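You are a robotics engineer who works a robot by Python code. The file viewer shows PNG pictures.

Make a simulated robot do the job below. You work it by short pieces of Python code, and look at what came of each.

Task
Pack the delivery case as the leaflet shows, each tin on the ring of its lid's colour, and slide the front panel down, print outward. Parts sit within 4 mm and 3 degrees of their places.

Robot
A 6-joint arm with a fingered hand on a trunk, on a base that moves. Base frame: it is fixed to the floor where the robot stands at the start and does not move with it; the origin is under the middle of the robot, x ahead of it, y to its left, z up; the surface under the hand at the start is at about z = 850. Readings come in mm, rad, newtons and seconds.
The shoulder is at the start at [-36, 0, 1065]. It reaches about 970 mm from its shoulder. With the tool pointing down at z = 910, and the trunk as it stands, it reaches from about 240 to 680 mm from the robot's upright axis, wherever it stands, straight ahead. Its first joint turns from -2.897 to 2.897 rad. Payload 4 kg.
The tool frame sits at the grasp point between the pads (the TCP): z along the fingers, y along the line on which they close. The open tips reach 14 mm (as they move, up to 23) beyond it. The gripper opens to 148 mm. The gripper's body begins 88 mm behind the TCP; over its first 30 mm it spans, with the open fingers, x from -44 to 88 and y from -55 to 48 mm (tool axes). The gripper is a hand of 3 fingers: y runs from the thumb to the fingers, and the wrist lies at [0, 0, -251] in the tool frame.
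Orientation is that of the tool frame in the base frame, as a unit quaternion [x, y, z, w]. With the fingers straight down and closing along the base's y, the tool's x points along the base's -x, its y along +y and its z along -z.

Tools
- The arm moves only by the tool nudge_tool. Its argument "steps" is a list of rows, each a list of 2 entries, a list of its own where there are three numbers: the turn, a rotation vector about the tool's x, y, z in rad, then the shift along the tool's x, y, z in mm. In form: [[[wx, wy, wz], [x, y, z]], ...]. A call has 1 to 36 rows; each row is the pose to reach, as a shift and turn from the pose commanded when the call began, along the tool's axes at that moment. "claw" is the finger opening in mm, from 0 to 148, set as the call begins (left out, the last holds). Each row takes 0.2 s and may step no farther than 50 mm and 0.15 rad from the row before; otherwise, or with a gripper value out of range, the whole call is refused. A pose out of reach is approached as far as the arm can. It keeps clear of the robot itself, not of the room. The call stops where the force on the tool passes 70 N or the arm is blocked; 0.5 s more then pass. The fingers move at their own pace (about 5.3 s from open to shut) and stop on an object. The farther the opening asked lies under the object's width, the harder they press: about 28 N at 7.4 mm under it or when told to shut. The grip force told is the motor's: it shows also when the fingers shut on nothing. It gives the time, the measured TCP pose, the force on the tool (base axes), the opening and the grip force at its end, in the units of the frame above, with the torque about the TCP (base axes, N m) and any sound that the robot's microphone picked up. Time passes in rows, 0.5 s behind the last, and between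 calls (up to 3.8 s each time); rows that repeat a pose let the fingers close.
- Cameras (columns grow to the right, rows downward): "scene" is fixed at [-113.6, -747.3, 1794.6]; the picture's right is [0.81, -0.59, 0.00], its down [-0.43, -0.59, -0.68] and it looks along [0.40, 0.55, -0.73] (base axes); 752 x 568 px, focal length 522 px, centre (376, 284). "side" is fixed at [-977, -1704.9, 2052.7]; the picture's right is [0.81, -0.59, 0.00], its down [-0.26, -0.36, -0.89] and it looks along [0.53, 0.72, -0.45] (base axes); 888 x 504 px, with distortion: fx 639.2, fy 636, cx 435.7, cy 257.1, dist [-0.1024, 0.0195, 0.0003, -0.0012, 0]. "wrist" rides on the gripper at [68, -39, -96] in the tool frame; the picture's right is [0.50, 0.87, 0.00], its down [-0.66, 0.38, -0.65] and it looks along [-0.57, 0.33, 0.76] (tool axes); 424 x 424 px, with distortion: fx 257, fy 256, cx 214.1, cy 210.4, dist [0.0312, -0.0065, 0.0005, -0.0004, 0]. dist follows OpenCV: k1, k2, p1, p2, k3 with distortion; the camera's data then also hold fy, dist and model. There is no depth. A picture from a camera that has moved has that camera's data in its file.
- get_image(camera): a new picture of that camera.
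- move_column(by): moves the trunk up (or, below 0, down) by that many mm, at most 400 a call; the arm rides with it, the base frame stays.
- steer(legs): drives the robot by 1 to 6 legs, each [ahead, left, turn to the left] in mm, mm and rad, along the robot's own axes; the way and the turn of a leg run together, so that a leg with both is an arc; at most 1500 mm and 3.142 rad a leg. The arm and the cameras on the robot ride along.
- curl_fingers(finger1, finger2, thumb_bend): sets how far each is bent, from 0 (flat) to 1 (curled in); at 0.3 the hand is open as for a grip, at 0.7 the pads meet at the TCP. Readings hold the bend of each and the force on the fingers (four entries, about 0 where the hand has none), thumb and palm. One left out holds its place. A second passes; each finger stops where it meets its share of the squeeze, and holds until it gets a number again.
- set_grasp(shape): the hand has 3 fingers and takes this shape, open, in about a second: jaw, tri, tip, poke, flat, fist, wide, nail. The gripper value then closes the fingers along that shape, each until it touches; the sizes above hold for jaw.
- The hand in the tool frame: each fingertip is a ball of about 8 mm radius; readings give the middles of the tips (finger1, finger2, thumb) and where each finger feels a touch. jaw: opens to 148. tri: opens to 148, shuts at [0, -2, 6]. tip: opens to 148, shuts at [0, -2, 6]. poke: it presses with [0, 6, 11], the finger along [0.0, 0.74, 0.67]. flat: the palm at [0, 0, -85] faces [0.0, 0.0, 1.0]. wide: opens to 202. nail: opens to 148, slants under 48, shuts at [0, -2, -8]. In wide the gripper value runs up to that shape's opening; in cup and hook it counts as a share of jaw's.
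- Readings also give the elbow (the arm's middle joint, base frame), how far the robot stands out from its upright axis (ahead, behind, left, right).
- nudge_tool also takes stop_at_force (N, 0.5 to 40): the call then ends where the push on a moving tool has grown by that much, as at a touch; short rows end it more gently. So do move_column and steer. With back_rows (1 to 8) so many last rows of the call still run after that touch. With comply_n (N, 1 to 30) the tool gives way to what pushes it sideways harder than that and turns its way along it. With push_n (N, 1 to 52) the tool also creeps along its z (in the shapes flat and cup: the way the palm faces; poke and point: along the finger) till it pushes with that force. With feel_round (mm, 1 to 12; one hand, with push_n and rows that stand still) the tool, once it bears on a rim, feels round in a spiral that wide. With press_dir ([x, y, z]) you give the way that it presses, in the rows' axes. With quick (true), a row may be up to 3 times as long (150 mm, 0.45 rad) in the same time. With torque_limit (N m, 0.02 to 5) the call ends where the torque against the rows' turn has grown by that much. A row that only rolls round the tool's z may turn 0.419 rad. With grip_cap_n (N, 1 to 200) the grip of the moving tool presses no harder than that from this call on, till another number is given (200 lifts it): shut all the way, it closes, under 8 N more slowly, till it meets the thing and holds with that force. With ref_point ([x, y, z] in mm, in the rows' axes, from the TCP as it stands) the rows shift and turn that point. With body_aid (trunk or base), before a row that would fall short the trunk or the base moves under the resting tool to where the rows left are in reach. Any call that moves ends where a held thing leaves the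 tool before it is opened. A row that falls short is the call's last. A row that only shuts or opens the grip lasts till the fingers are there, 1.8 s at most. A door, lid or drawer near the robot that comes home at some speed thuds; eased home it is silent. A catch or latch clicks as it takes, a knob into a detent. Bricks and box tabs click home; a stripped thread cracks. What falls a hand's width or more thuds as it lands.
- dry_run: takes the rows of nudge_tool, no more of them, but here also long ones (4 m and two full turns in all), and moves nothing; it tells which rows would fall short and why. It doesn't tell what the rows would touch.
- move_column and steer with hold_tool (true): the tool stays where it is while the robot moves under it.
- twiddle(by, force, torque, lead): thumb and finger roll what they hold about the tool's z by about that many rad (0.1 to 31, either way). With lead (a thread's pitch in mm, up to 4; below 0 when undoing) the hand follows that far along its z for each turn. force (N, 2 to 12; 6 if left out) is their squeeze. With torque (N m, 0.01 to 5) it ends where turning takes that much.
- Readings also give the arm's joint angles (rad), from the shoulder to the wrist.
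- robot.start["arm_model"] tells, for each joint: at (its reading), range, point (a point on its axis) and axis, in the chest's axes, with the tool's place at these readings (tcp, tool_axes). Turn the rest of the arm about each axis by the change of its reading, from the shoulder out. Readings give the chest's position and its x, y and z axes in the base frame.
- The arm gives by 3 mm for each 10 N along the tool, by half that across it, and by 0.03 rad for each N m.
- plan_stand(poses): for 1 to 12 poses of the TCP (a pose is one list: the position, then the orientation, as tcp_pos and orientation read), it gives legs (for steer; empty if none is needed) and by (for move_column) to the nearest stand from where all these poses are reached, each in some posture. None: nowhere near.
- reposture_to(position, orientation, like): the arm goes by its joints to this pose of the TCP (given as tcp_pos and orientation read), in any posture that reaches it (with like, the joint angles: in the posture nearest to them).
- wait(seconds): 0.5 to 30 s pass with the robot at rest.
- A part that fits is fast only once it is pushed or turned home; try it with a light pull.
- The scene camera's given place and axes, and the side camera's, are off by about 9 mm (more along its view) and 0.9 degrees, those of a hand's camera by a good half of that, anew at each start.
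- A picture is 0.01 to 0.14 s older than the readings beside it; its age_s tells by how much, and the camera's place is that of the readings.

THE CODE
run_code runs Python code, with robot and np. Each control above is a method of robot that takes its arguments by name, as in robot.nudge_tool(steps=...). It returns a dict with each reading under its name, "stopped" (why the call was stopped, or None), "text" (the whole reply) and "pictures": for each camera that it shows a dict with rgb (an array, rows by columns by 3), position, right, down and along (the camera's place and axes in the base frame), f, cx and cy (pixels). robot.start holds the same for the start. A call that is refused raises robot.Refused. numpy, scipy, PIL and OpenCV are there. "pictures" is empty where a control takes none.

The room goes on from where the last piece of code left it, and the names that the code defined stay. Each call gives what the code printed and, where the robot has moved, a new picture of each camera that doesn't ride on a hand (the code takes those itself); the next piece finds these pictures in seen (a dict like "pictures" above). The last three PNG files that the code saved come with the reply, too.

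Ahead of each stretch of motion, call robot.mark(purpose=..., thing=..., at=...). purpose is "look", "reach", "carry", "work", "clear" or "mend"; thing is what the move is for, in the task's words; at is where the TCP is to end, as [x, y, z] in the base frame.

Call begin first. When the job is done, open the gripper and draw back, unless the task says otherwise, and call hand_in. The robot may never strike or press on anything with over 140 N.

Request:
begin()

```text
The code runs in /workdir/runs/start0.
t: 0.0
tcp_pos: [246.4, 243.9, 1253.4]
orientation: [0.0, 1.0, 0.0, 0.0]
wrist_force: [0.0, 0.0, 1.3]
wrist_torque: [-0.01, 0.01, 0.01]
finger_gap: 147.9
finger_force: 0.0
shape: jaw
bend: [0.3, 0.3, 0.3]
finger forces: [0.0, 0.0, 0.0, 0.0, 0.1, 0.1]
fingertips: [[71.6, 41.1, 6.0], [-70.7, 41.1, 6.8], [0.3, -82.9, 6.3]]
joint angles: [-0.881, -0.143, 0.0, 1.518, -0.134, 1.655, -0.709]
elbow: [19.9, -15.4, 1435.8]
trunk travel left (down, up): [-217.0, 100.0]
robot x, y, heading: [1.9, 3.2, -0.0]
stands out: [328.0, 305.0, 344.0, 260.0]
chest position: [-64.7, -0.8, 1070.7]
chest axes: [[0.9851, 0.0, -0.1722], [0.0, 1.0, 0.0], [0.1722, 0.0, 0.9851]]
at 0 s; pictures: scene, side
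```

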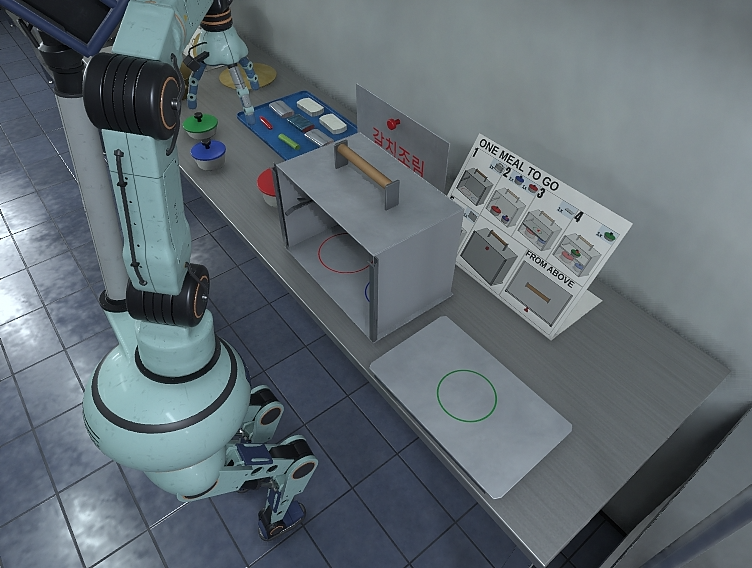

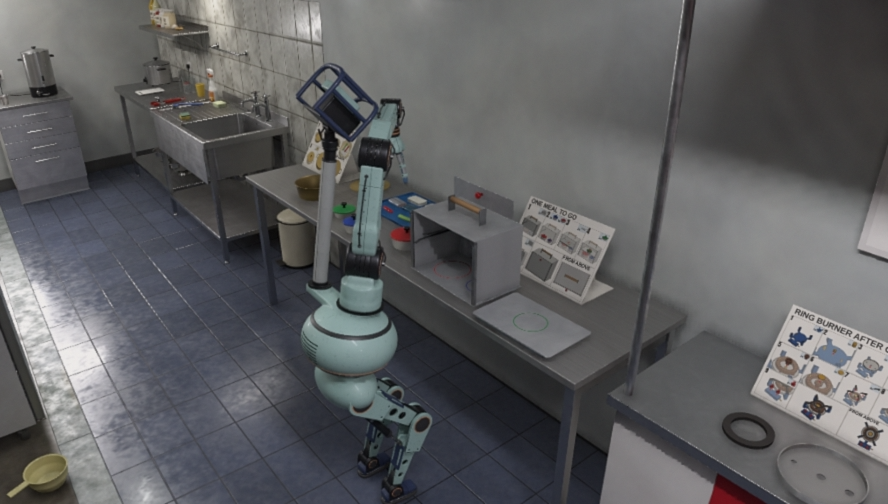

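```python
from PIL import Image
import cv2
print(robot.start.keys())
print(robot.start['arm_model'])
P=robot.start['pictures']
for k,v in P.items():
    print(k,{a:b for a,b in v.items() if a!='rgb'})
def crop(p,box,s,name):
    im=Image.fromarray(p['rgb'] if isinstance(p,dict) else p).crop(box)
    im=im.resize((im.width*s,im.height*s),Image.BICUBIC); im.save(name)
crop(P['scene'],(440,120,650,350),5,'a.png')
crop(P['scene'],(160,60,470,350),4,'b.png')
w=robot.get_image(camera='wrist')
print(w.keys())
w0=w['pictures']['wrist']
print({a:b for a,b in w0.items() if a!='rgb'})
crop(w0,(0,0,424,424),2,'c.png')
```

```text
dict_keys(['stopped', 'text', 't', 'tcp_pos', 'orientation', 'wrist_force', 'wrist_torque', 'finger_gap', 'finger_force', 'shape', 'bend', 'finger forces', 'fingertips', 'joint angles', 'elbow', 'trunk travel left (down, up)', 'robot x, y, heading', 'stands out', 'chest position', 'chest axes', 'pictures', 'arm_model'])
{'at': [-0.88052, -0.14329, 0.0, 1.51913, -0.13387, 1.65405, -0.70878], 'range': [[-2.86234, 2.86234], [-1.46608, 2.05949], [0.0, 0.0], [0.03491, 2.56563], [-2.86234, 2.86234], [-2.00713, 2.00713], [-3.00197, 3.00197]], 'point': [[30.0, 0.0, -167.5], [30.0, 0.0, 0.0], [19.8, -12.4, 111.2], [19.9, -12.2, 376.0], [84.3, 65.8, 434.7], [231.1, 243.5, 480.3], [243.2, 243.5, 411.3]], 'axis': [[0.0, 0.0, -1.0], [-0.7711, 0.6367, 0.0], [0.0, 0.0, 0.0], [-0.7711, 0.6367, 0.0], [0.6246, 0.7565, 0.1939], [-0.7478, 0.6509, -0.1309], [0.1725, 0.0001, -0.985]], 'slides': [False, False, False, False, False, False, False], 'tcp': [274.3, 243.6, 233.4], 'tool_axes': [[-0.985, 0.0001, -0.1725], [0.0001, 1.0, 0.0001], [0.1725, 0.0001, -0.985]]}
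scene {'position': array([-113.6, -747.3, 1794.6]), 'right': array([ 0.8106, -0.5856,  0.    ]), 'down': array([-0.4274, -0.5916, -0.6836]), 'along': array([ 0.4003,  0.5542, -0.7298]), 'f': 521.6, 'cx': 376.0, 'cy': 284.0, 'age_s': 0.08}
wrist {'position': array([ 177.1,  204.8, 1349.1]), 'right': array([-0.4998,  0.8661, -0.001 ]), 'down': array([0.6554, 0.379 , 0.6534]), 'along': array([ 0.5662,  0.3259, -0.757 ]), 'f': 257.0, 'cx': 214.1, 'cy': 210.4, 'fy': 256.0, 'dist': array([ 0.0312, -0.0065,  0.0005, -0.0004,  0.    ]), 'model': 'radial', 'age_s': 0.024}
side {'position': array([ -977. , -1704.9,  2052.7]), 'right': array([ 0.8075, -0.5899,  0.    ]), 'down': array([-0.2644, -0.3619, -0.8939]), 'along': array([ 0.5273,  0.7219, -0.4482]), 'f': 639.2, 'cx': 435.7, 'cy': 257.1, 'fy': 636.0, 'dist': array([-0.1024,  0.0195,  0.0003, -0.0012,  0.    ]), 'model': 'radial', 'age_s': 0.091}
dict_keys(['stopped', 'text', 'taken', 'pictures'])
{'position': array([ 177.1,  204.8, 1349.1]), 'right': array([-0.4998,  0.8661, -0.001 ]), 'down': array([0.6554, 0.379 , 0.6534]), 'along': array([ 0.5662,  0.3259, -0.757 ]), 'f': 257.0, 'cx': 214.1, 'cy': 210.4, 'fy': 256.0, 'dist': array([ 0.0312, -0.0065,  0.0005, -0.0004,  0.    ]), 'model': 'radial', 'age_s': 0.024}
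at 0 s; pictures: a.png, b.png, c.png
```

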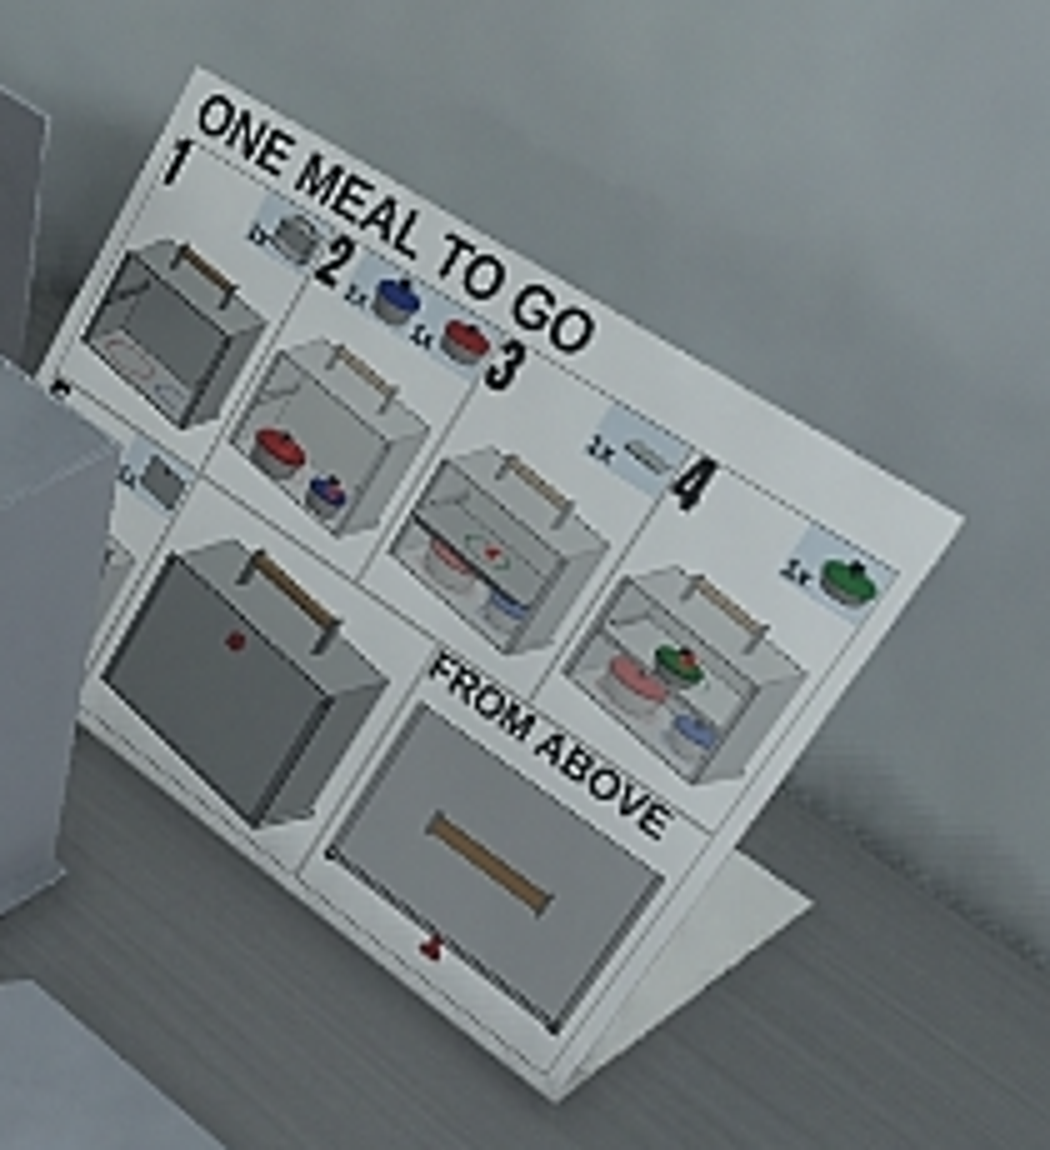

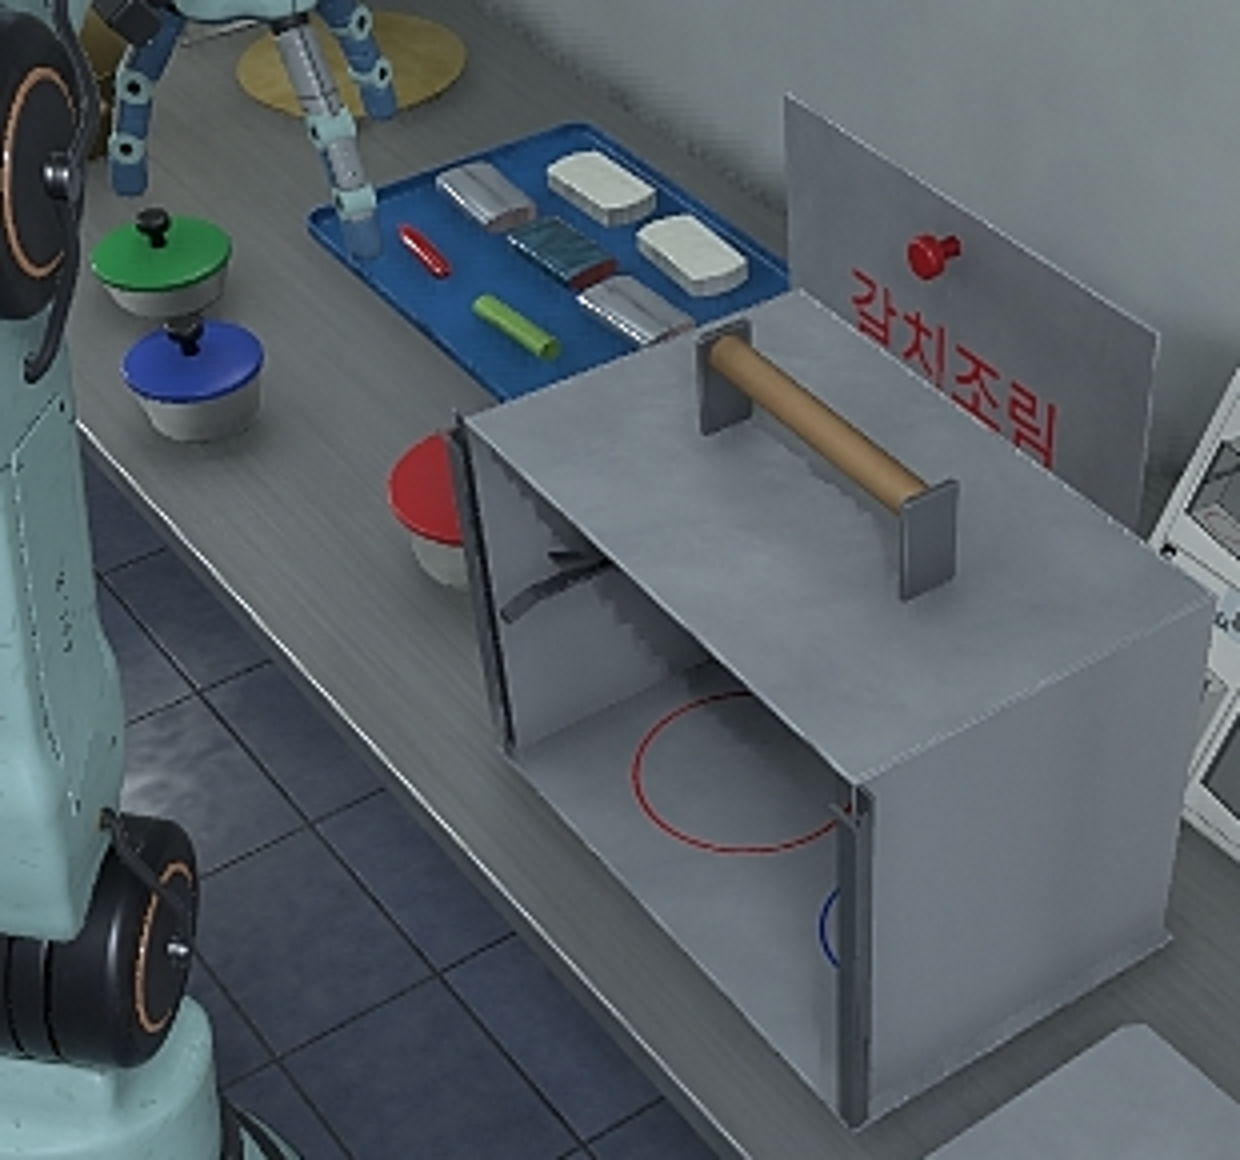

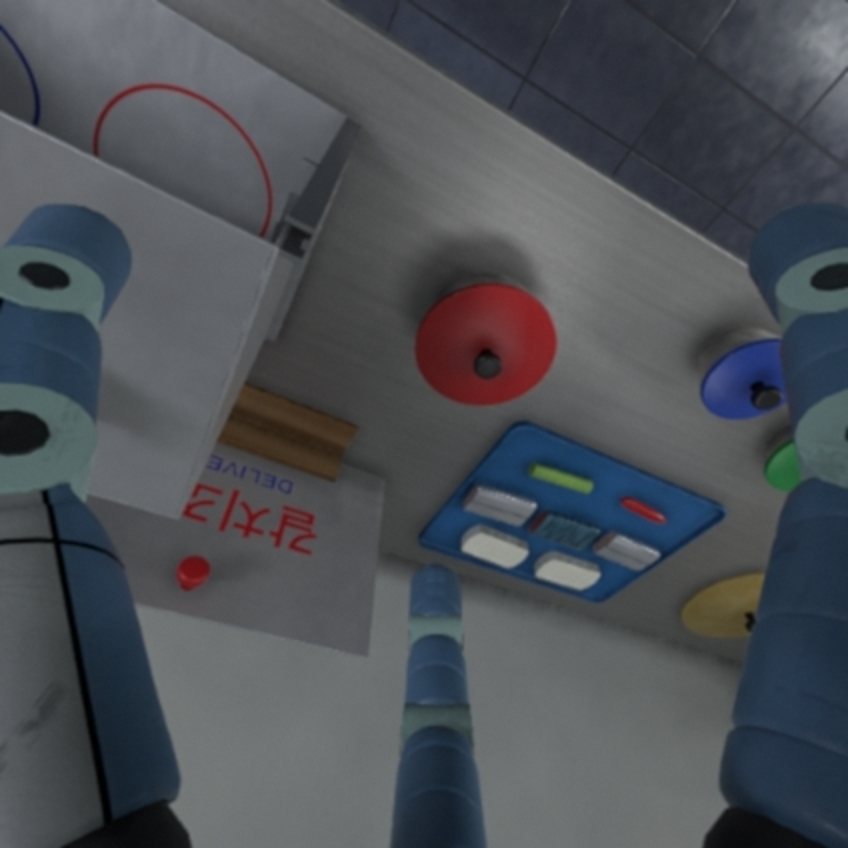

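```python
from scipy.spatial.transform import Rotation as Rot
from scipy.optimize import least_squares
from PIL import ImageDraw
np.set_printoptions(precision=3,suppress=True,linewidth=160)
def Kd(c):
    K=np.array([[c['f'],0,c['cx']],[0,c.get('fy',c['f']),c['cy']],[0,0,1.]])
    return K,np.array(c.get('dist',np.zeros(5)),float)
def Rc(c):
    M=np.array([c['right'],c['down'],c['along']],float)
    u,s,vt=np.linalg.svd(M); return u@vt
def ray(c,uv):
    K,d=Kd(c)
    n=cv2.undistortPoints(np.array([[uv]],float),K,d)[0,0]
    r=Rc(c).T@np.array([n[0],n[1],1]); return r/np.linalg.norm(r)
def onz(c,uv,z):
    r=ray(c,uv);p=np.array(c['position']);return p+r*(z-p[2])/r[2]
def onplane(c,uv,p0,n):
    r=ray(c,uv);p=np.array(c['position']);return p+r*np.dot(np.array(p0)-p,n)/np.dot(r,n)
def proj(c,X):
    X=np.array(X,float); sh=X.shape
    K,d=Kd(c); Y=(X.reshape(-1,3)-c['position'])@Rc(c).T
    x=Y[:,0]/Y[:,2];y=Y[:,1]/Y[:,2];r2=x*x+y*y
    k=1+d[0]*r2+d[1]*r2**2+d[4]*r2**3
    xd=x*k+2*d[2]*x*y+d[3]*(r2+2*x*x); yd=y*k+d[2]*(r2+2*y*y)+2*d[3]*x*y
    return np.stack([K[0,0]*xd+K[0,2],K[1,1]*yd+K[1,2]],-1).reshape(sh[:-1]+(2,))
def tri(obs):
    A=np.zeros((3,3));b=np.zeros(3)
    for c,uv in obs:
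        r=ray(c,uv);M=np.eye(3)-np.outer(r,r);A+=M;b+=M@c['position']
    X=np.linalg.solve(A,b)
    return X,[np.round(proj(c,X)-uv,1) for c,uv in obs]
def gcrop(p,box,s,name,step=10,gain=1.0,pts=None,lines=None,gamma=1.0):
    a=p['rgb'] if isinstance(p,dict) else p
    a=np.clip(255*(a/255.)**gamma*gain,0,255).astype(np.uint8)
    im=Image.fromarray(a).crop(box)
    im=im.resize((im.width*s,im.height*s),Image.BICUBIC); d=ImageDraw.Draw(im)
    f=lambda u,v:((u-box[0]+.5)*s,(v-box[1]+.5)*s)
    for u in range((box[0]//step+1)*step,box[2],step):
        x,_=f(u,0); d.line([x,0,x,8],fill='yellow'); d.text((x-8,10),str(u),fill='yellow')
        for v in range((box[1]//step+1)*step,box[3],step):
            _,y=f(u,v); d.point([x,y],fill='yellow'); d.point([x+1,y],fill='yellow')
    for v in range((box[1]//step+1)*step,box[3],step):
        _,y=f(0,v); d.line([0,y,8,y],fill='yellow'); d.text((10,y-5),str(v),fill='yellow')
    if pts is not None:
        for q in pts:
            x,y=f(*q); d.ellipse([x-2,y-2,x+2,y+2],outline='magenta')
    if lines is not None:
        for L in lines:
            d.line([f(*q) for q in L],fill='cyan')
    im.save(name)
S0=P['scene'];D0=P['side'];W0=w0
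gcrop(D0,(320,160,640,380),4,'a.png',20)
gcrop(S0,(260,120,480,360),5,'b.png',10,1.3)
gcrop(S0,(350,300,600,520),5,'c.png',10,1.2)
```

```text
at 0 s; pictures: a.png, b.png, c.png
```

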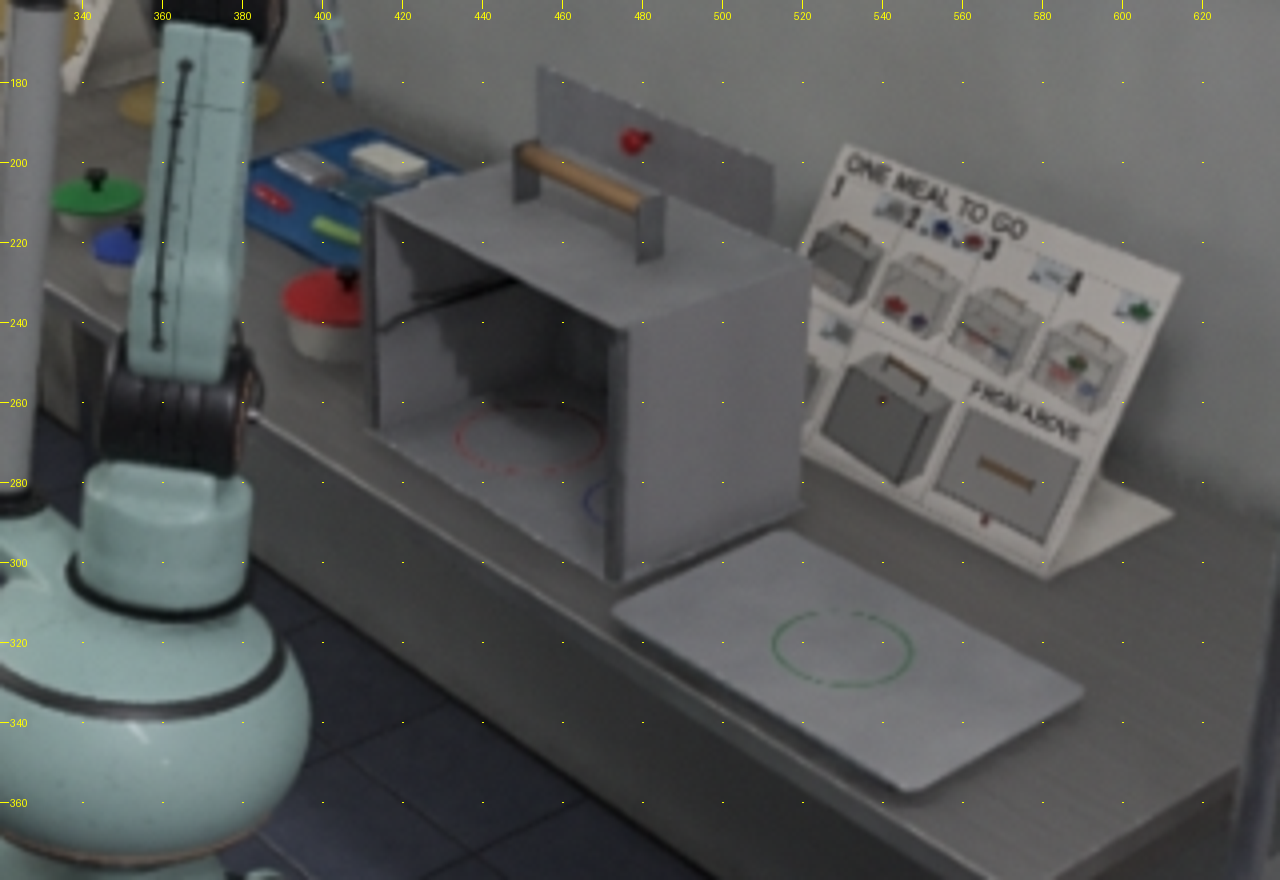

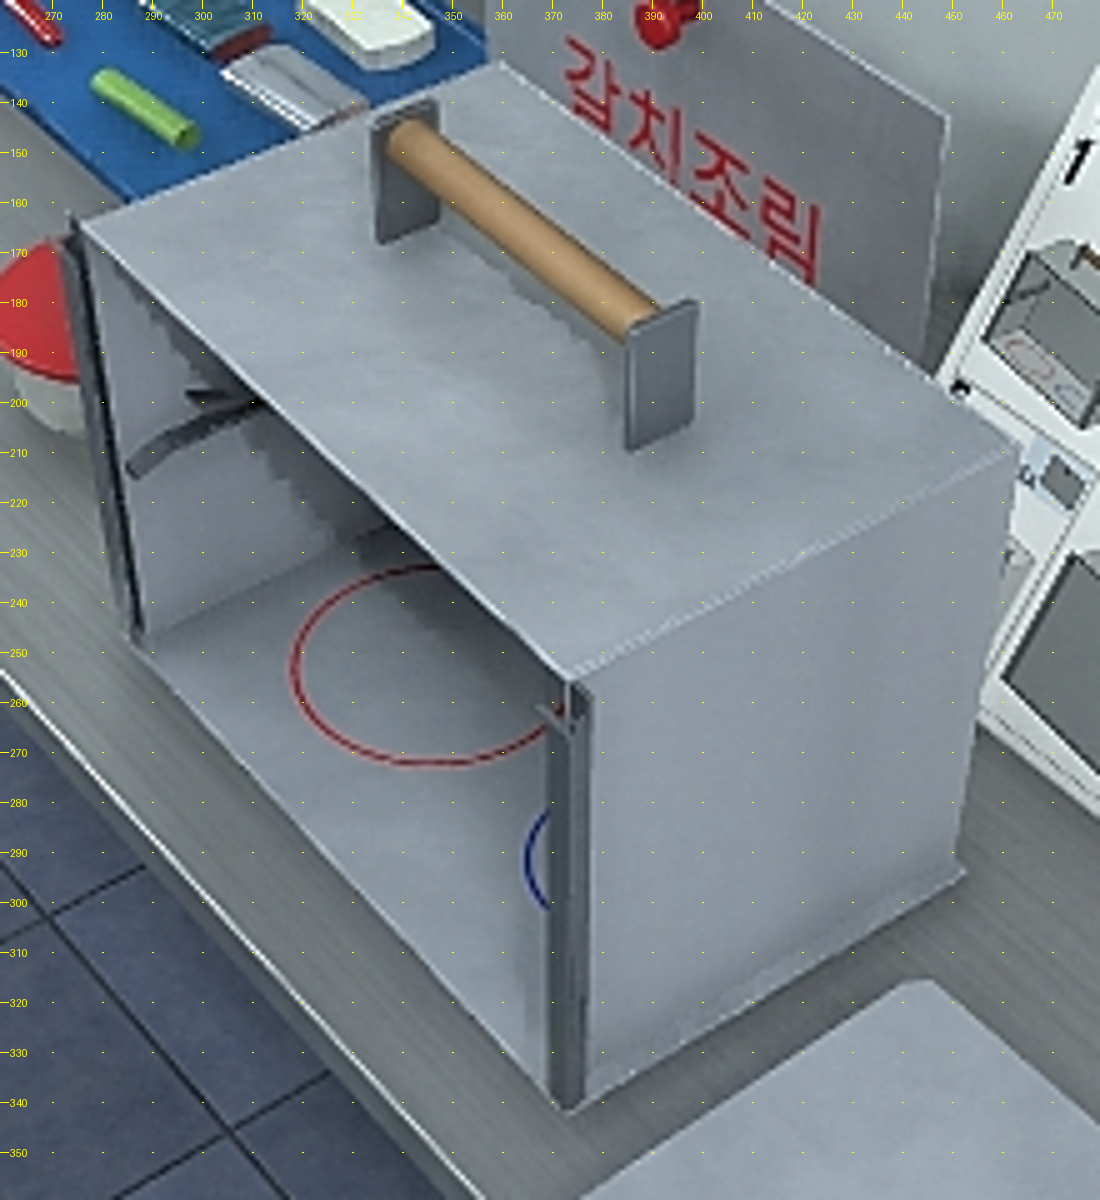

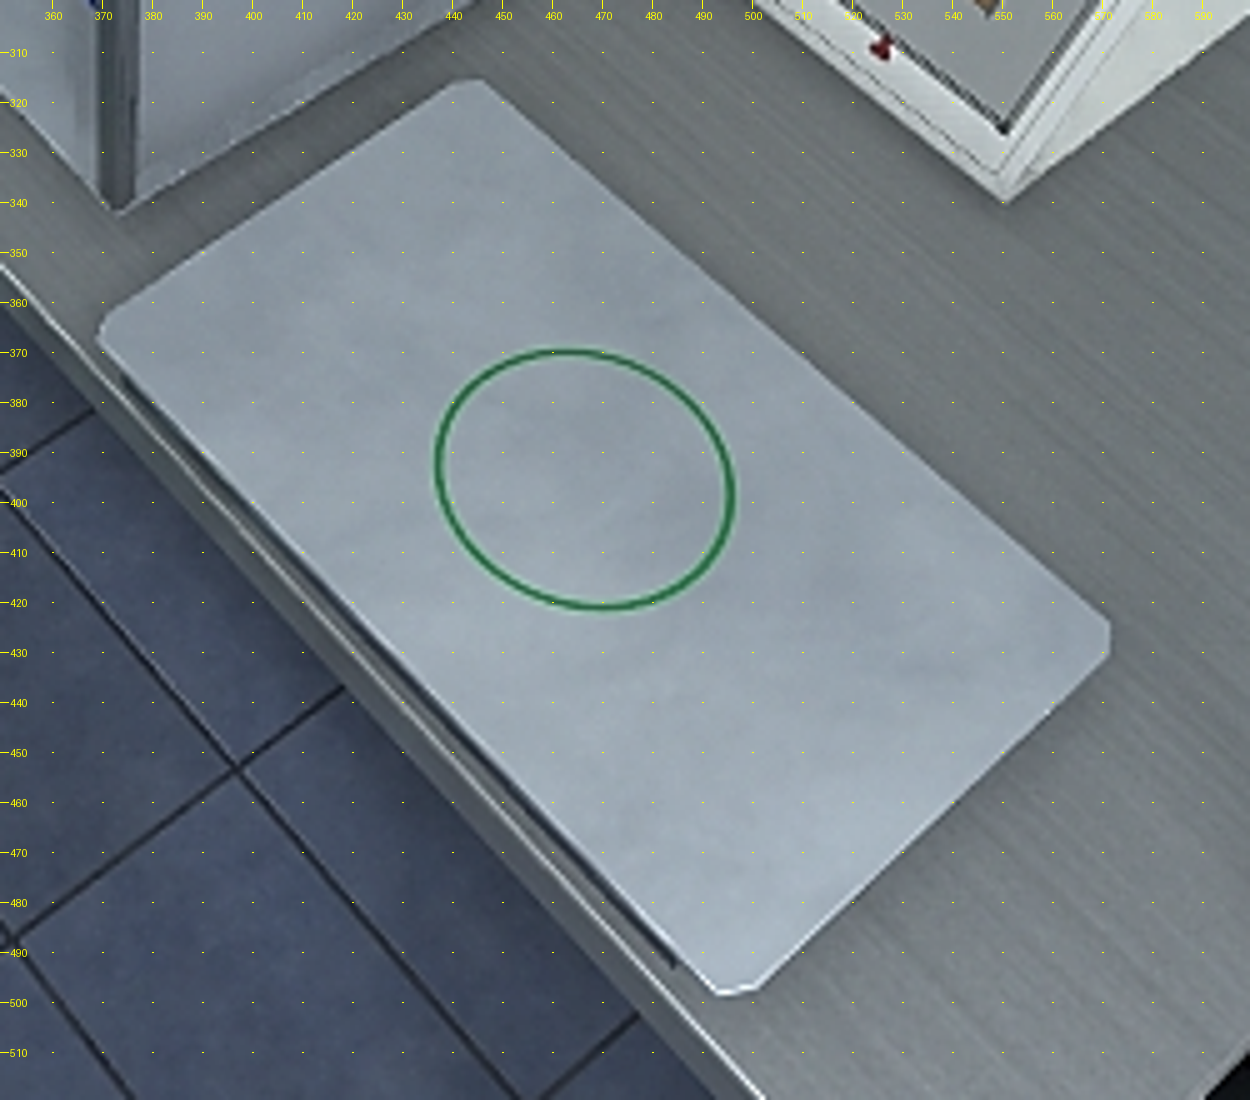

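```python
gcrop(W0,(0,0,220,220),5,'a.png',10,1.5)
gcrop(W0,(60,130,290,350),5,'b.png',10,1.5)
gcrop(W0,(204,90,424,330),5,'c.png',10,1.5)
for n,uv,z in [('caseFL',(285,248),852),('caseFR',(373,342),850),('caseBR',(452.5,294),850),('shelfFL',(367,366),860),('shelfFR',(496,502),860),('shelfBR',(574.5,427),855),('shelfBL',(443,313),855),('tedge',(350,352),850),('tedge',(501,519),850),('tedge',(180,166),850),('redring',(346,252),853),('blue',(207.5,150),900),('green',(200,123),900)]:
    print(n,onz(S0,uv,z))
```

```text
caseFL [284.612 215.356 852.   ]
caseFR [ 294.469 -170.872  850.   ]
caseBR [ 536.114 -166.324  850.   ]
shelfFL [ 242.623 -221.265  860.   ]
shelfFR [ 262.04  -588.832  860.   ]
shelfBR [ 492.437 -574.052  855.   ]
shelfBL [ 474.599 -201.46   855.   ]
tedge [ 237.26  -163.395  850.   ]
tedge [ 252.303 -613.233  850.   ]
tedge [202.382 744.008 850.   ]
redring [406.434 107.05  853.   ]
blue [287.131 697.966 900.   ]
green [332.515 863.872 900.   ]
at 0 s; pictures: a.png, b.png, c.png
```

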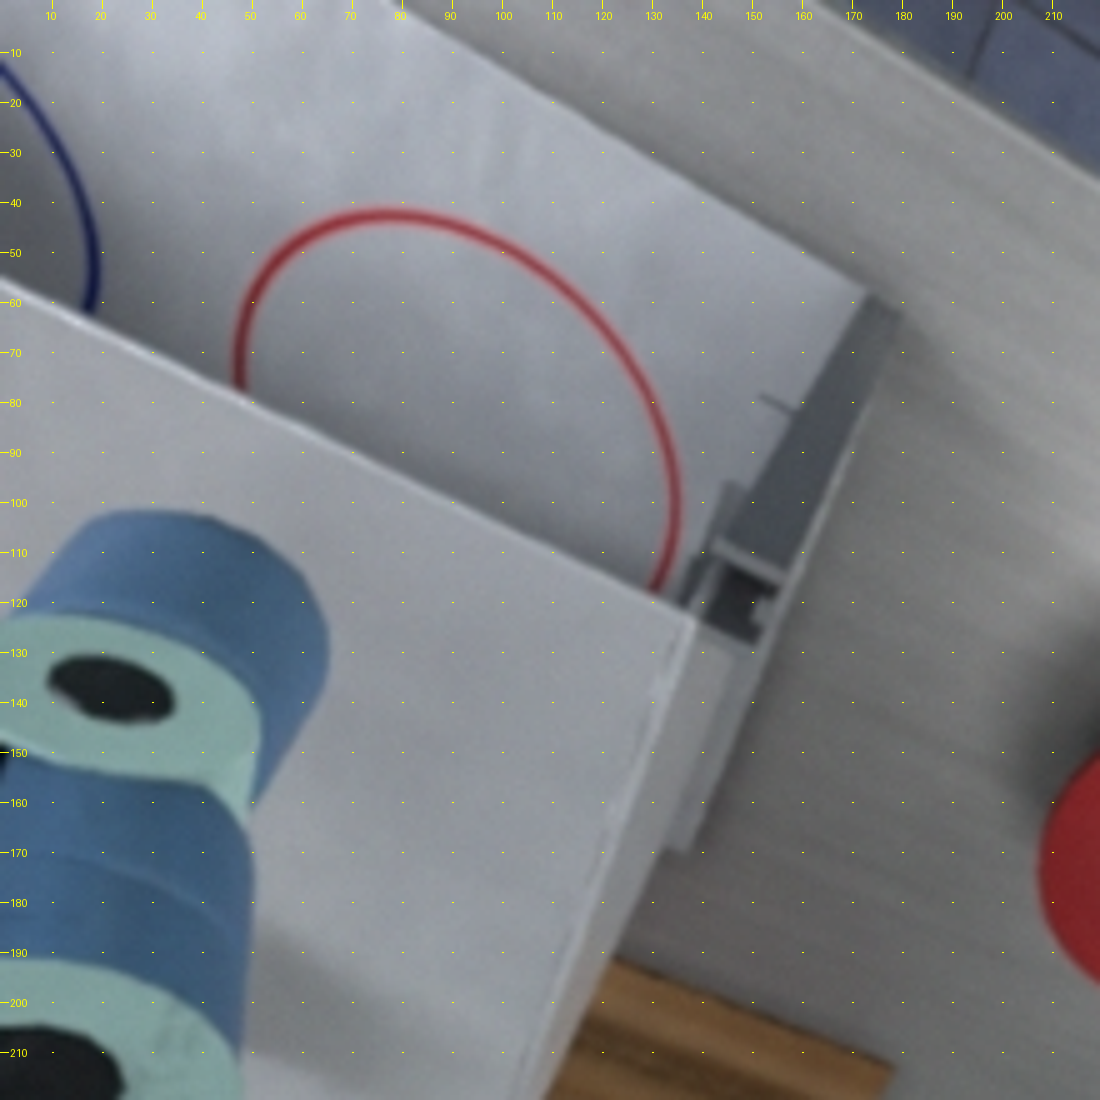

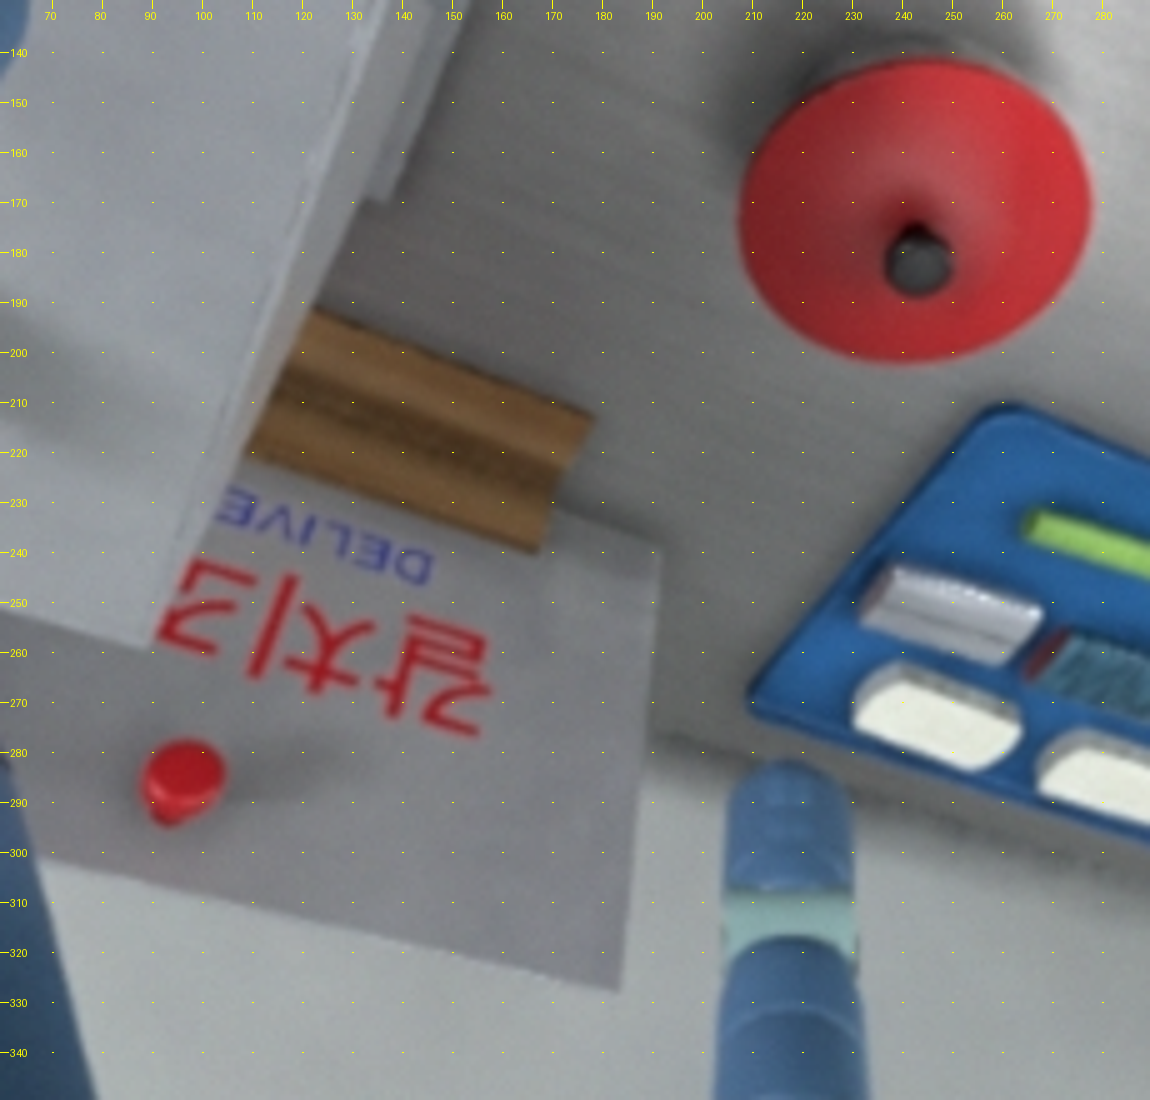

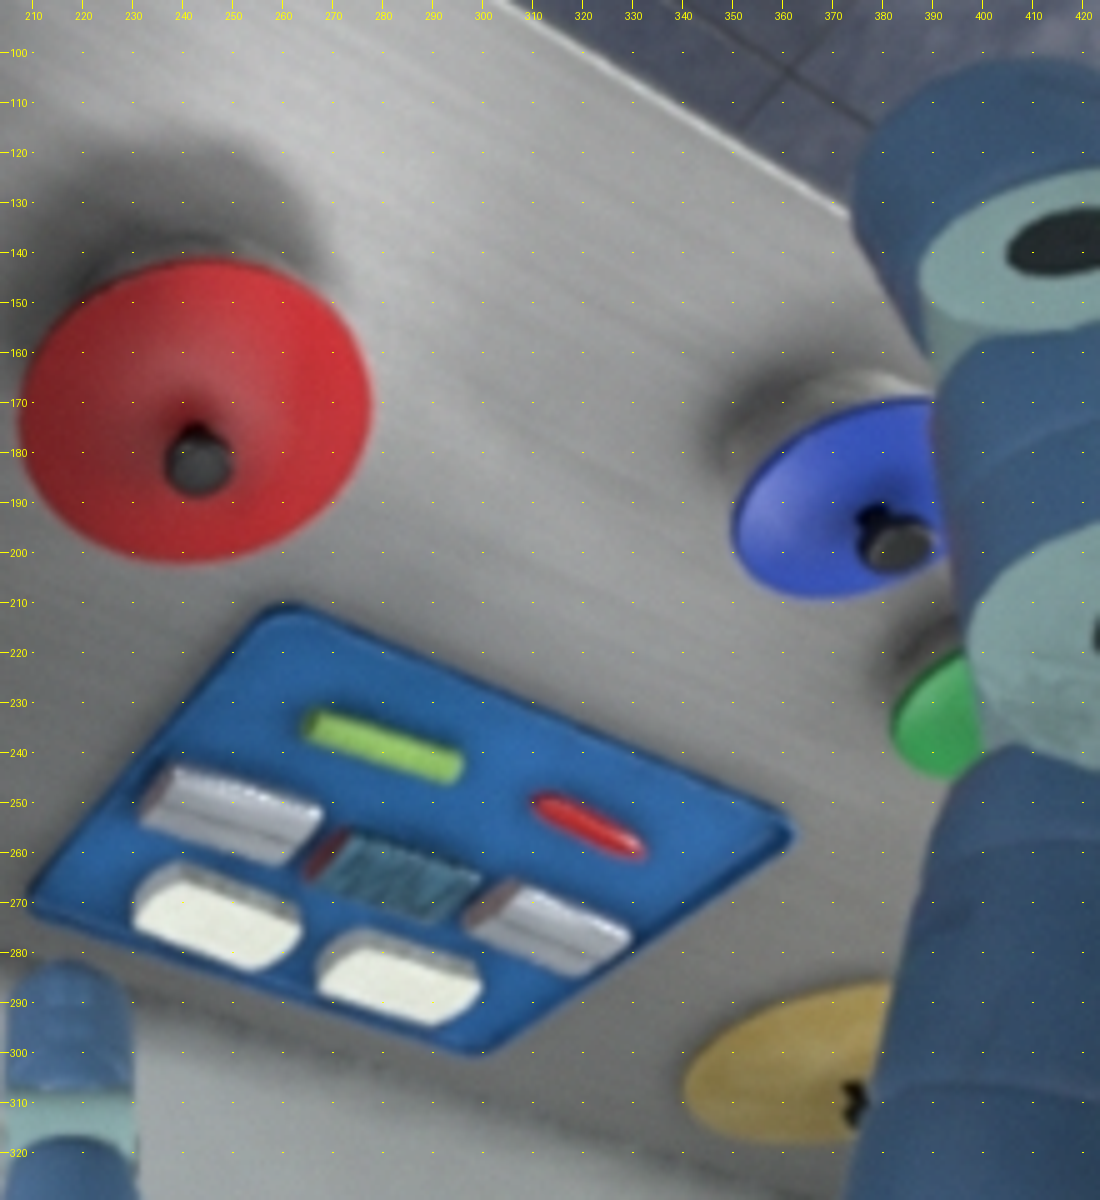

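```python
gcrop(S0,(170,70,370,210),6,'a.png',10,1.3)
gcrop(S0,(340,70,480,220),7,'b.png',10,1.3)
gcrop(D0,(325,165,465,275),8,'c.png',10,1.5)
```

```text
at 0 s; pictures: a.png, b.png, c.png
```

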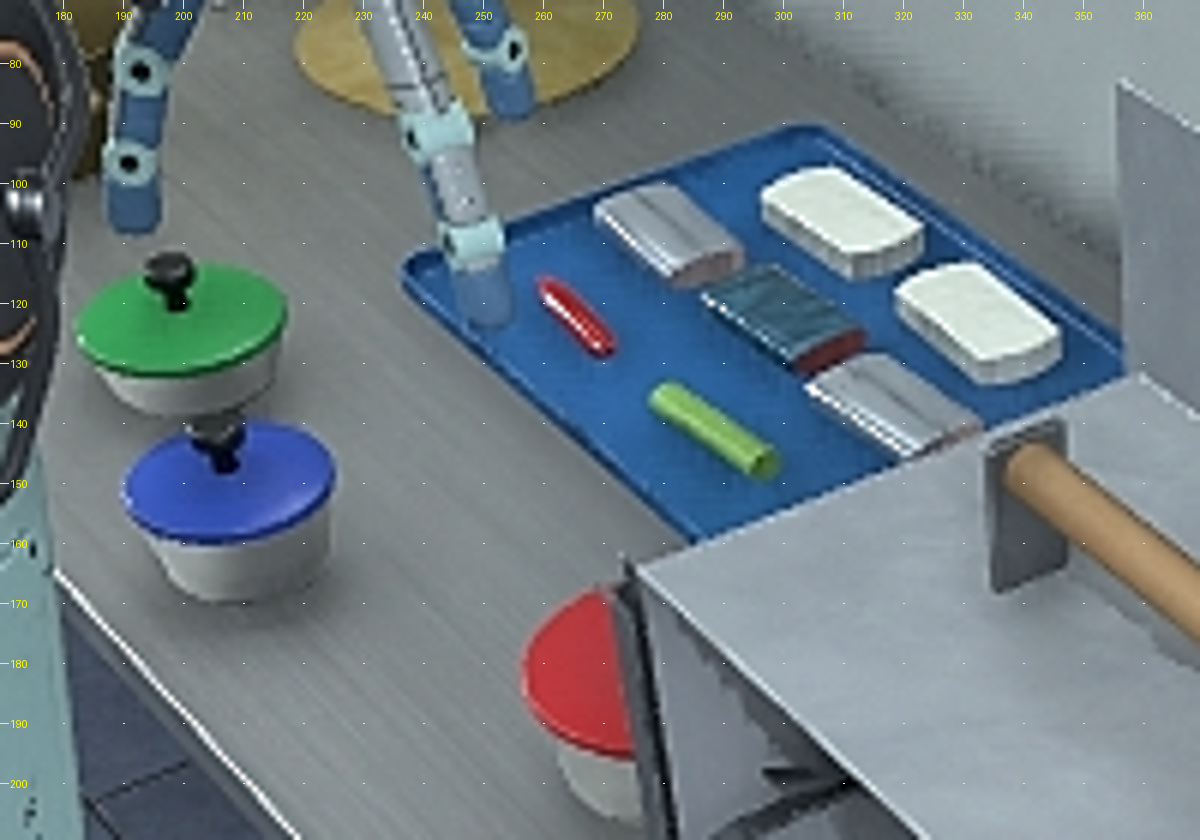

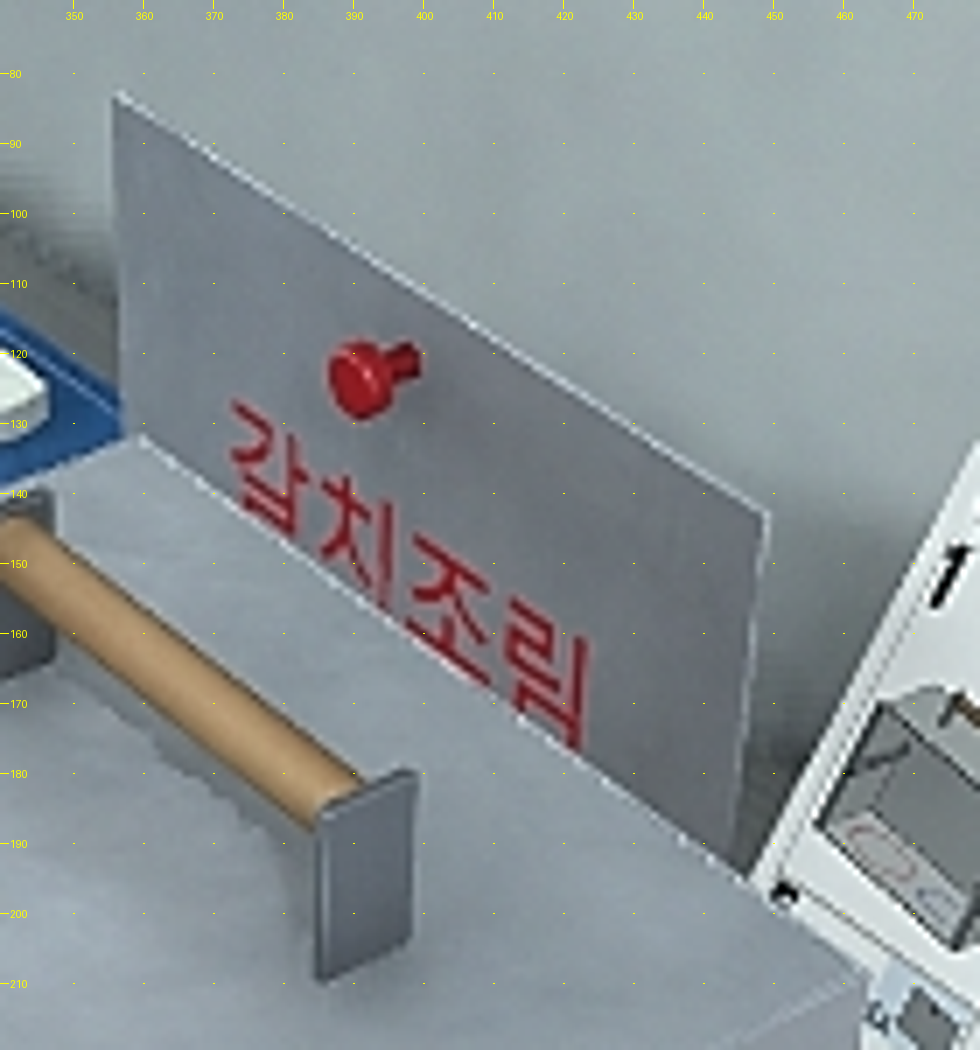

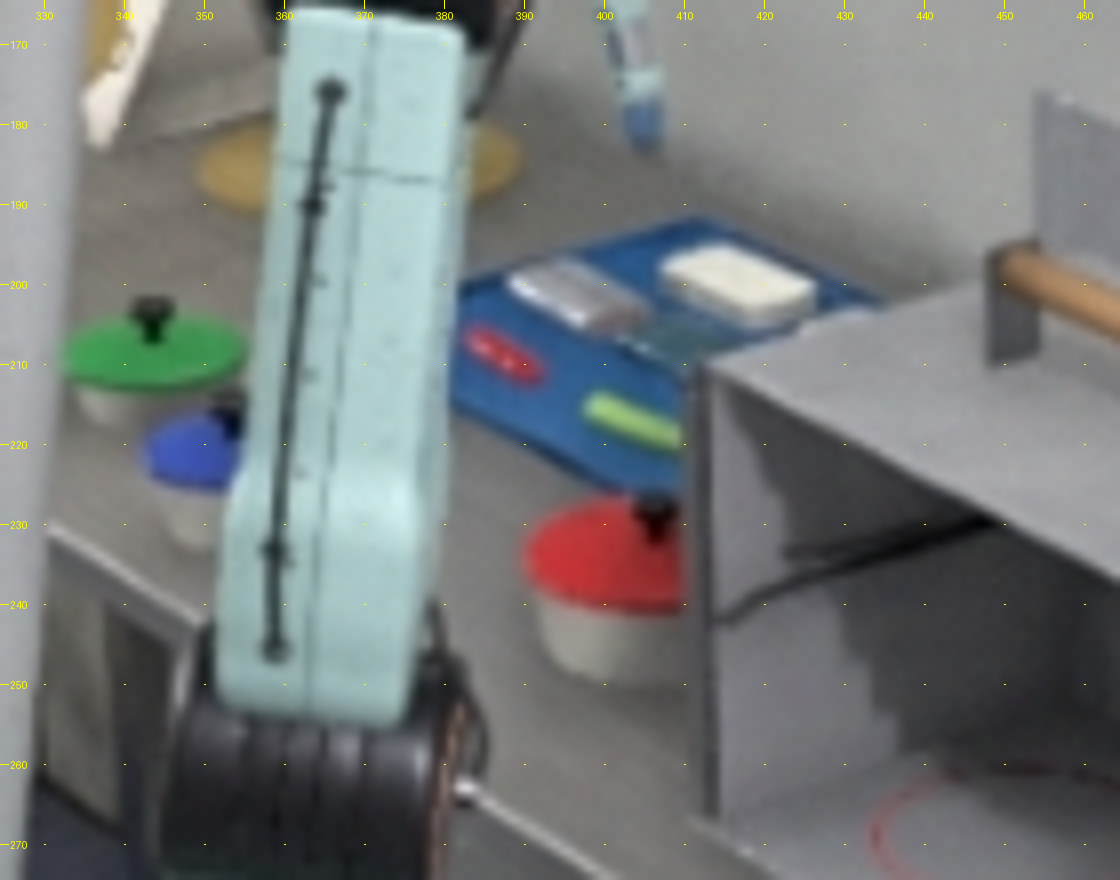

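```python
IM={'S0':('scene',S0),'D0':('side',D0),'W0':('wrist',W0)}
def corr(c,d):
    R=Rc(c); R2=Rot.from_rotvec(d[:3]).as_matrix()@R
    o=dict(c);o['right'],o['down'],o['along']=R2;o['position']=np.array(c['position'])+R.T@d[3:6];return o
OBS={
'panelTL':{'S0':(355.8,82.6),'D0':(453.8,175.6),'W0':(183.4,327.8)},
'panelTR':{'S0':(449.2,143),'D0':(513,200.6)},
'pknob':{'S0':(390.3,124.3),'D0':(477,195),'W0':(96.8,283.8)},
'roofBL':{'S0':(359.5,131.6),'W0':(89,259.6)},
'roofFL':{'S0':(275.3,164.2),'D0':(412.5,210.2),'W0':(138.8,123.2)},
'roofFR':{'S0':(373.2,255.2),'D0':(474.5,241.3)},
'roofBR':{'S0':(463.5,208.8),'D0':(522.5,225.3)},
'baseFR':{'S0':(373.2,342.2),'D0':(473.5,305.8)},
'baseBR':{'S0':(452.6,294),'D0':(520.5,286.5)},
'hR_bot':{'S0':(385,209.7),'D0':(479,225.2)},
'hL_bot':{'S0':(335.2,168.2),'D0':(448,210.3)},
'blueknob':{'S0':(205.6,140.8),'W0':(383.5,199.3)},
'greenknob':{'S0':(197.6,113.6),'D0':(343.4,202.4)},
'redknob':{'D0':(406.3,227),'W0':(243.2,182.8)},
'white1':{'S0':(310,104.3),'D0':(416.8,198.8),'W0':(283.5,286.8)},
'white2':{'S0':(332.5,121.4),'W0':(247,274.5)},
'chili':{'S0':(265.6,122.2),'D0':(387.4,209),'W0':(321.2,254.6)},
'leek':{'S0':(288.4,141),'W0':(280.3,239)},
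'gring':{'S0':(466.3,395),'D0':(530,321.4)},
'leafTR':{'S0':(632.4,223.2),'D0':(614.7,228.6)},
'leafTL':{'S0':(478.8,132.8),'D0':(530.5,195.4)},
'leafBR':{'S0':(550.7,340),'D0':(581.2,303.8)},
'leafFoot':{'S0':(602,300.2),'D0':(613,287.6)},
'shFR':{'S0':(497,497.8),'D0':(547.5,357)},
'shBR':{'S0':(571.5,427),'D0':(590.2,332.2)},
'shBL':{'S0':(443,315.6),'D0':(514.5,292.2)},
'shFL':{'S0':(369.6,365),'D0':(472.6,312.2)},
'th0':{'S0':(250.3,119.8),'D0':(405,181.2)},
'f10':{'S0':(191.7,104.7)},
'f20':{'S0':(254.5,85.6),'W0':(217.6,293.5)},
}
st=robot.start
def pose(r): return np.array(r['tcp_pos'],float),Rot.from_quat(r['orientation']).as_matrix()
p,R=pose(st)
KNOWN={'f10':(p+R@st['fingertips'][0],2),'f20':(p+R@st['fingertips'][1],2),'th0':(p+R@st['fingertips'][2],2)}
ZK={'baseFR':(851,2),'baseBR':(852,2),'leafFoot':(851,2),'leafBR':(851,2)}
CAL={k:np.zeros(6) for k in('scene','side','wrist')}
PT={}
def BA(verbose=True):
    names=list(OBS)
    x0=[CAL[k] for k in('scene','side','wrist')]
    for n in names:
        if n in KNOWN: x0.append(KNOWN[n][0])
        else: x0.append(tri([(corr(IM[i][1],CAL[IM[i][0]]),uv) for i,uv in OBS[n].items()])[0])
    x0=np.concatenate(x0)
    def res(x,det=False):
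        cal={'scene':x[:6],'side':x[6:12],'wrist':x[12:18]}
        X=x[18:].reshape(-1,3); r=[];D={}
        for k,(a,b) in {'scene':(.009,6),'side':(.009,6),'wrist':(.005,3)}.items():
            r+=list(cal[k][:3]/a)+list(cal[k][3:]/b)
        for i,(k,c) in IM.items():
            idx=[j for j,n in enumerate(names) if i in OBS[n]]
            if not idx: continue
            e=proj(corr(c,cal[k]),X[idx])-np.array([OBS[names[j]][i] for j in idx])
            r+=list(e.ravel()/.5)
            for j,ee in zip(idx,e): D.setdefault(names[j],{})[i]=np.round(ee,1).tolist()
        for j,n in enumerate(names):
            if n in KNOWN: r+=list((X[j]-KNOWN[n][0])/KNOWN[n][1])
            if n in ZK: r.append((X[j,2]-ZK[n][0])/ZK[n][1])
        return D if det else np.array(r)
    s=least_squares(res,x0,x_scale='jac',loss='soft_l1',f_scale=2)
    x=s.x;CAL.update({'scene':x[:6],'side':x[6:12],'wrist':x[12:18]});D=res(x,True)
    for j,n in enumerate(names):
        PT[n]=x[18+3*j:21+3*j]
        if verbose: print(n,np.round(PT[n],1),D[n])
    print({k:np.round(v,4).tolist() for k,v in CAL.items()},s.cost)
def C(i): return corr(IM[i][1],CAL[IM[i][0]])
BA()
```

```text
panelTL [ 665.7  409.9 1105.5] {'S0': [0.1, 0.2], 'D0': [-0.2, 0.1], 'W0': [0.0, 0.2]}
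panelTR [ 676.8   34.2 1103.2] {'S0': [-0.1, 0.0], 'D0': [0.1, -0.0]}
pknob [ 642.9  220.5 1075.9] {'S0': [-0.0, -0.0], 'D0': [-0.1, 0.4], 'W0': [-0.0, 0.2]}
roofBL [ 528.   193.3 1108.6] {'S0': [0.1, -0.3], 'W0': [0.0, -0.2]}
roofFL [ 295.1  188.5 1108.9] {'S0': [0.1, 0.1], 'D0': [0.3, -0.5], 'W0': [0.1, -0.1]}
roofFR [ 301.3 -177.8 1109.8] {'S0': [0.1, 0.0], 'D0': [-0.2, -0.0]}
roofBR [ 535.2 -170.4 1104.7] {'S0': [0.0, -0.0], 'D0': [-0.1, 0.0]}
baseFR [ 296.6 -185.1  852. ] {'S0': [0.1, -0.2], 'D0': [-0.2, 0.5]}
baseBR [ 534.1 -180.6  851.8] {'S0': [-0.1, 0.0], 'D0': [0.1, -0.1]}
hR_bot [ 395.8  -87.6 1113.5] {'S0': [0.1, 0.0], 'D0': [-0.3, -0.0]}
hL_bot [ 392.4   92.2 1113.5] {'S0': [0.0, 0.0], 'D0': [-0.0, -0.0]}
blueknob [292.2 670.5 926.7] {'S0': [-0.2, 0.0], 'W0': [-0.1, 0.1]}
greenknob [342.8 855.2 915.7] {'S0': [0.0, 0.0], 'D0': [-0.0, -0.0]}
redknob [395.9 392.5 935.4] {'D0': [-0.0, 0.0], 'W0': [-0.0, 0.0]}
white1 [712.1 771.5 870. ] {'S0': [-0.1, 0.0], 'D0': [-0.0, 0.1], 'W0': [-0.1, 0.1]}
white2 [713.7 627.6 871. ] {'S0': [0.0, -0.1], 'W0': [0.0, -0.1]}
chili [534.1 766.5 862.2] {'S0': [0.0, 0.1], 'D0': [0.1, -0.1], 'W0': [0.1, 0.0]}
leek [539.4 619.3 863.5] {'S0': [0.1, -0.2], 'W0': [0.1, -0.2]}
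gring [ 357.8 -414.3  879.8] {'S0': [-0.0, 0.0], 'D0': [0.0, -0.0]}
leafTR [ 770.6 -404.6 1111.4] {'S0': [0.0, -0.0], 'D0': [-0.0, 0.0]}
leafTL [ 752.3   14.  1114. ] {'S0': [0.0, -0.0], 'D0': [-0.1, 0.0]}
leafBR [ 620.5 -410.7  851.3] {'S0': [0.1, -0.1], 'D0': [-0.2, 0.2]}
leafFoot [ 810.3 -402.7  851.1] {'S0': [-0.0, -0.0], 'D0': [0.1, 0.0]}
shFR [ 265.4 -592.6  873.7] {'S0': [-0.2, 0.0], 'D0': [0.5, -0.1]}
shBR [ 474.5 -581.1  876.1] {'S0': [0.0, -0.0], 'D0': [-0.1, 0.0]}
shBL [ 455.3 -232.   877.3] {'S0': [-0.2, 0.0], 'D0': [0.3, -0.0]}
shFL [ 246.4 -241.5  873.5] {'S0': [0.0, 0.0], 'D0': [-0.1, -0.0]}
th0 [ 245.6  161.4 1246.8] {'S0': [0.1, 0.2], 'D0': [-0.0, -0.5]}
f10 [ 174.8  285.  1247.4] {'S0': [-0.0, 0.0]}
f20 [ 317.8  286.1 1247. ] {'S0': [-0.2, -0.0], 'W0': [-0.1, -0.0]}
{'scene': [0.0043, -0.0058, 0.0015, 2.3542, 3.2849, 11.5503], 'side': [0.0034, 0.0019, -0.0092, 1.8663, -1.6558, -4.9333], 'wrist': [0.0027, 0.0025, -0.0031, -1.6214, -3.6422, -0.2266]} 9.588757145279619
at 0 s; pictures: none, as the robot has not moved
```

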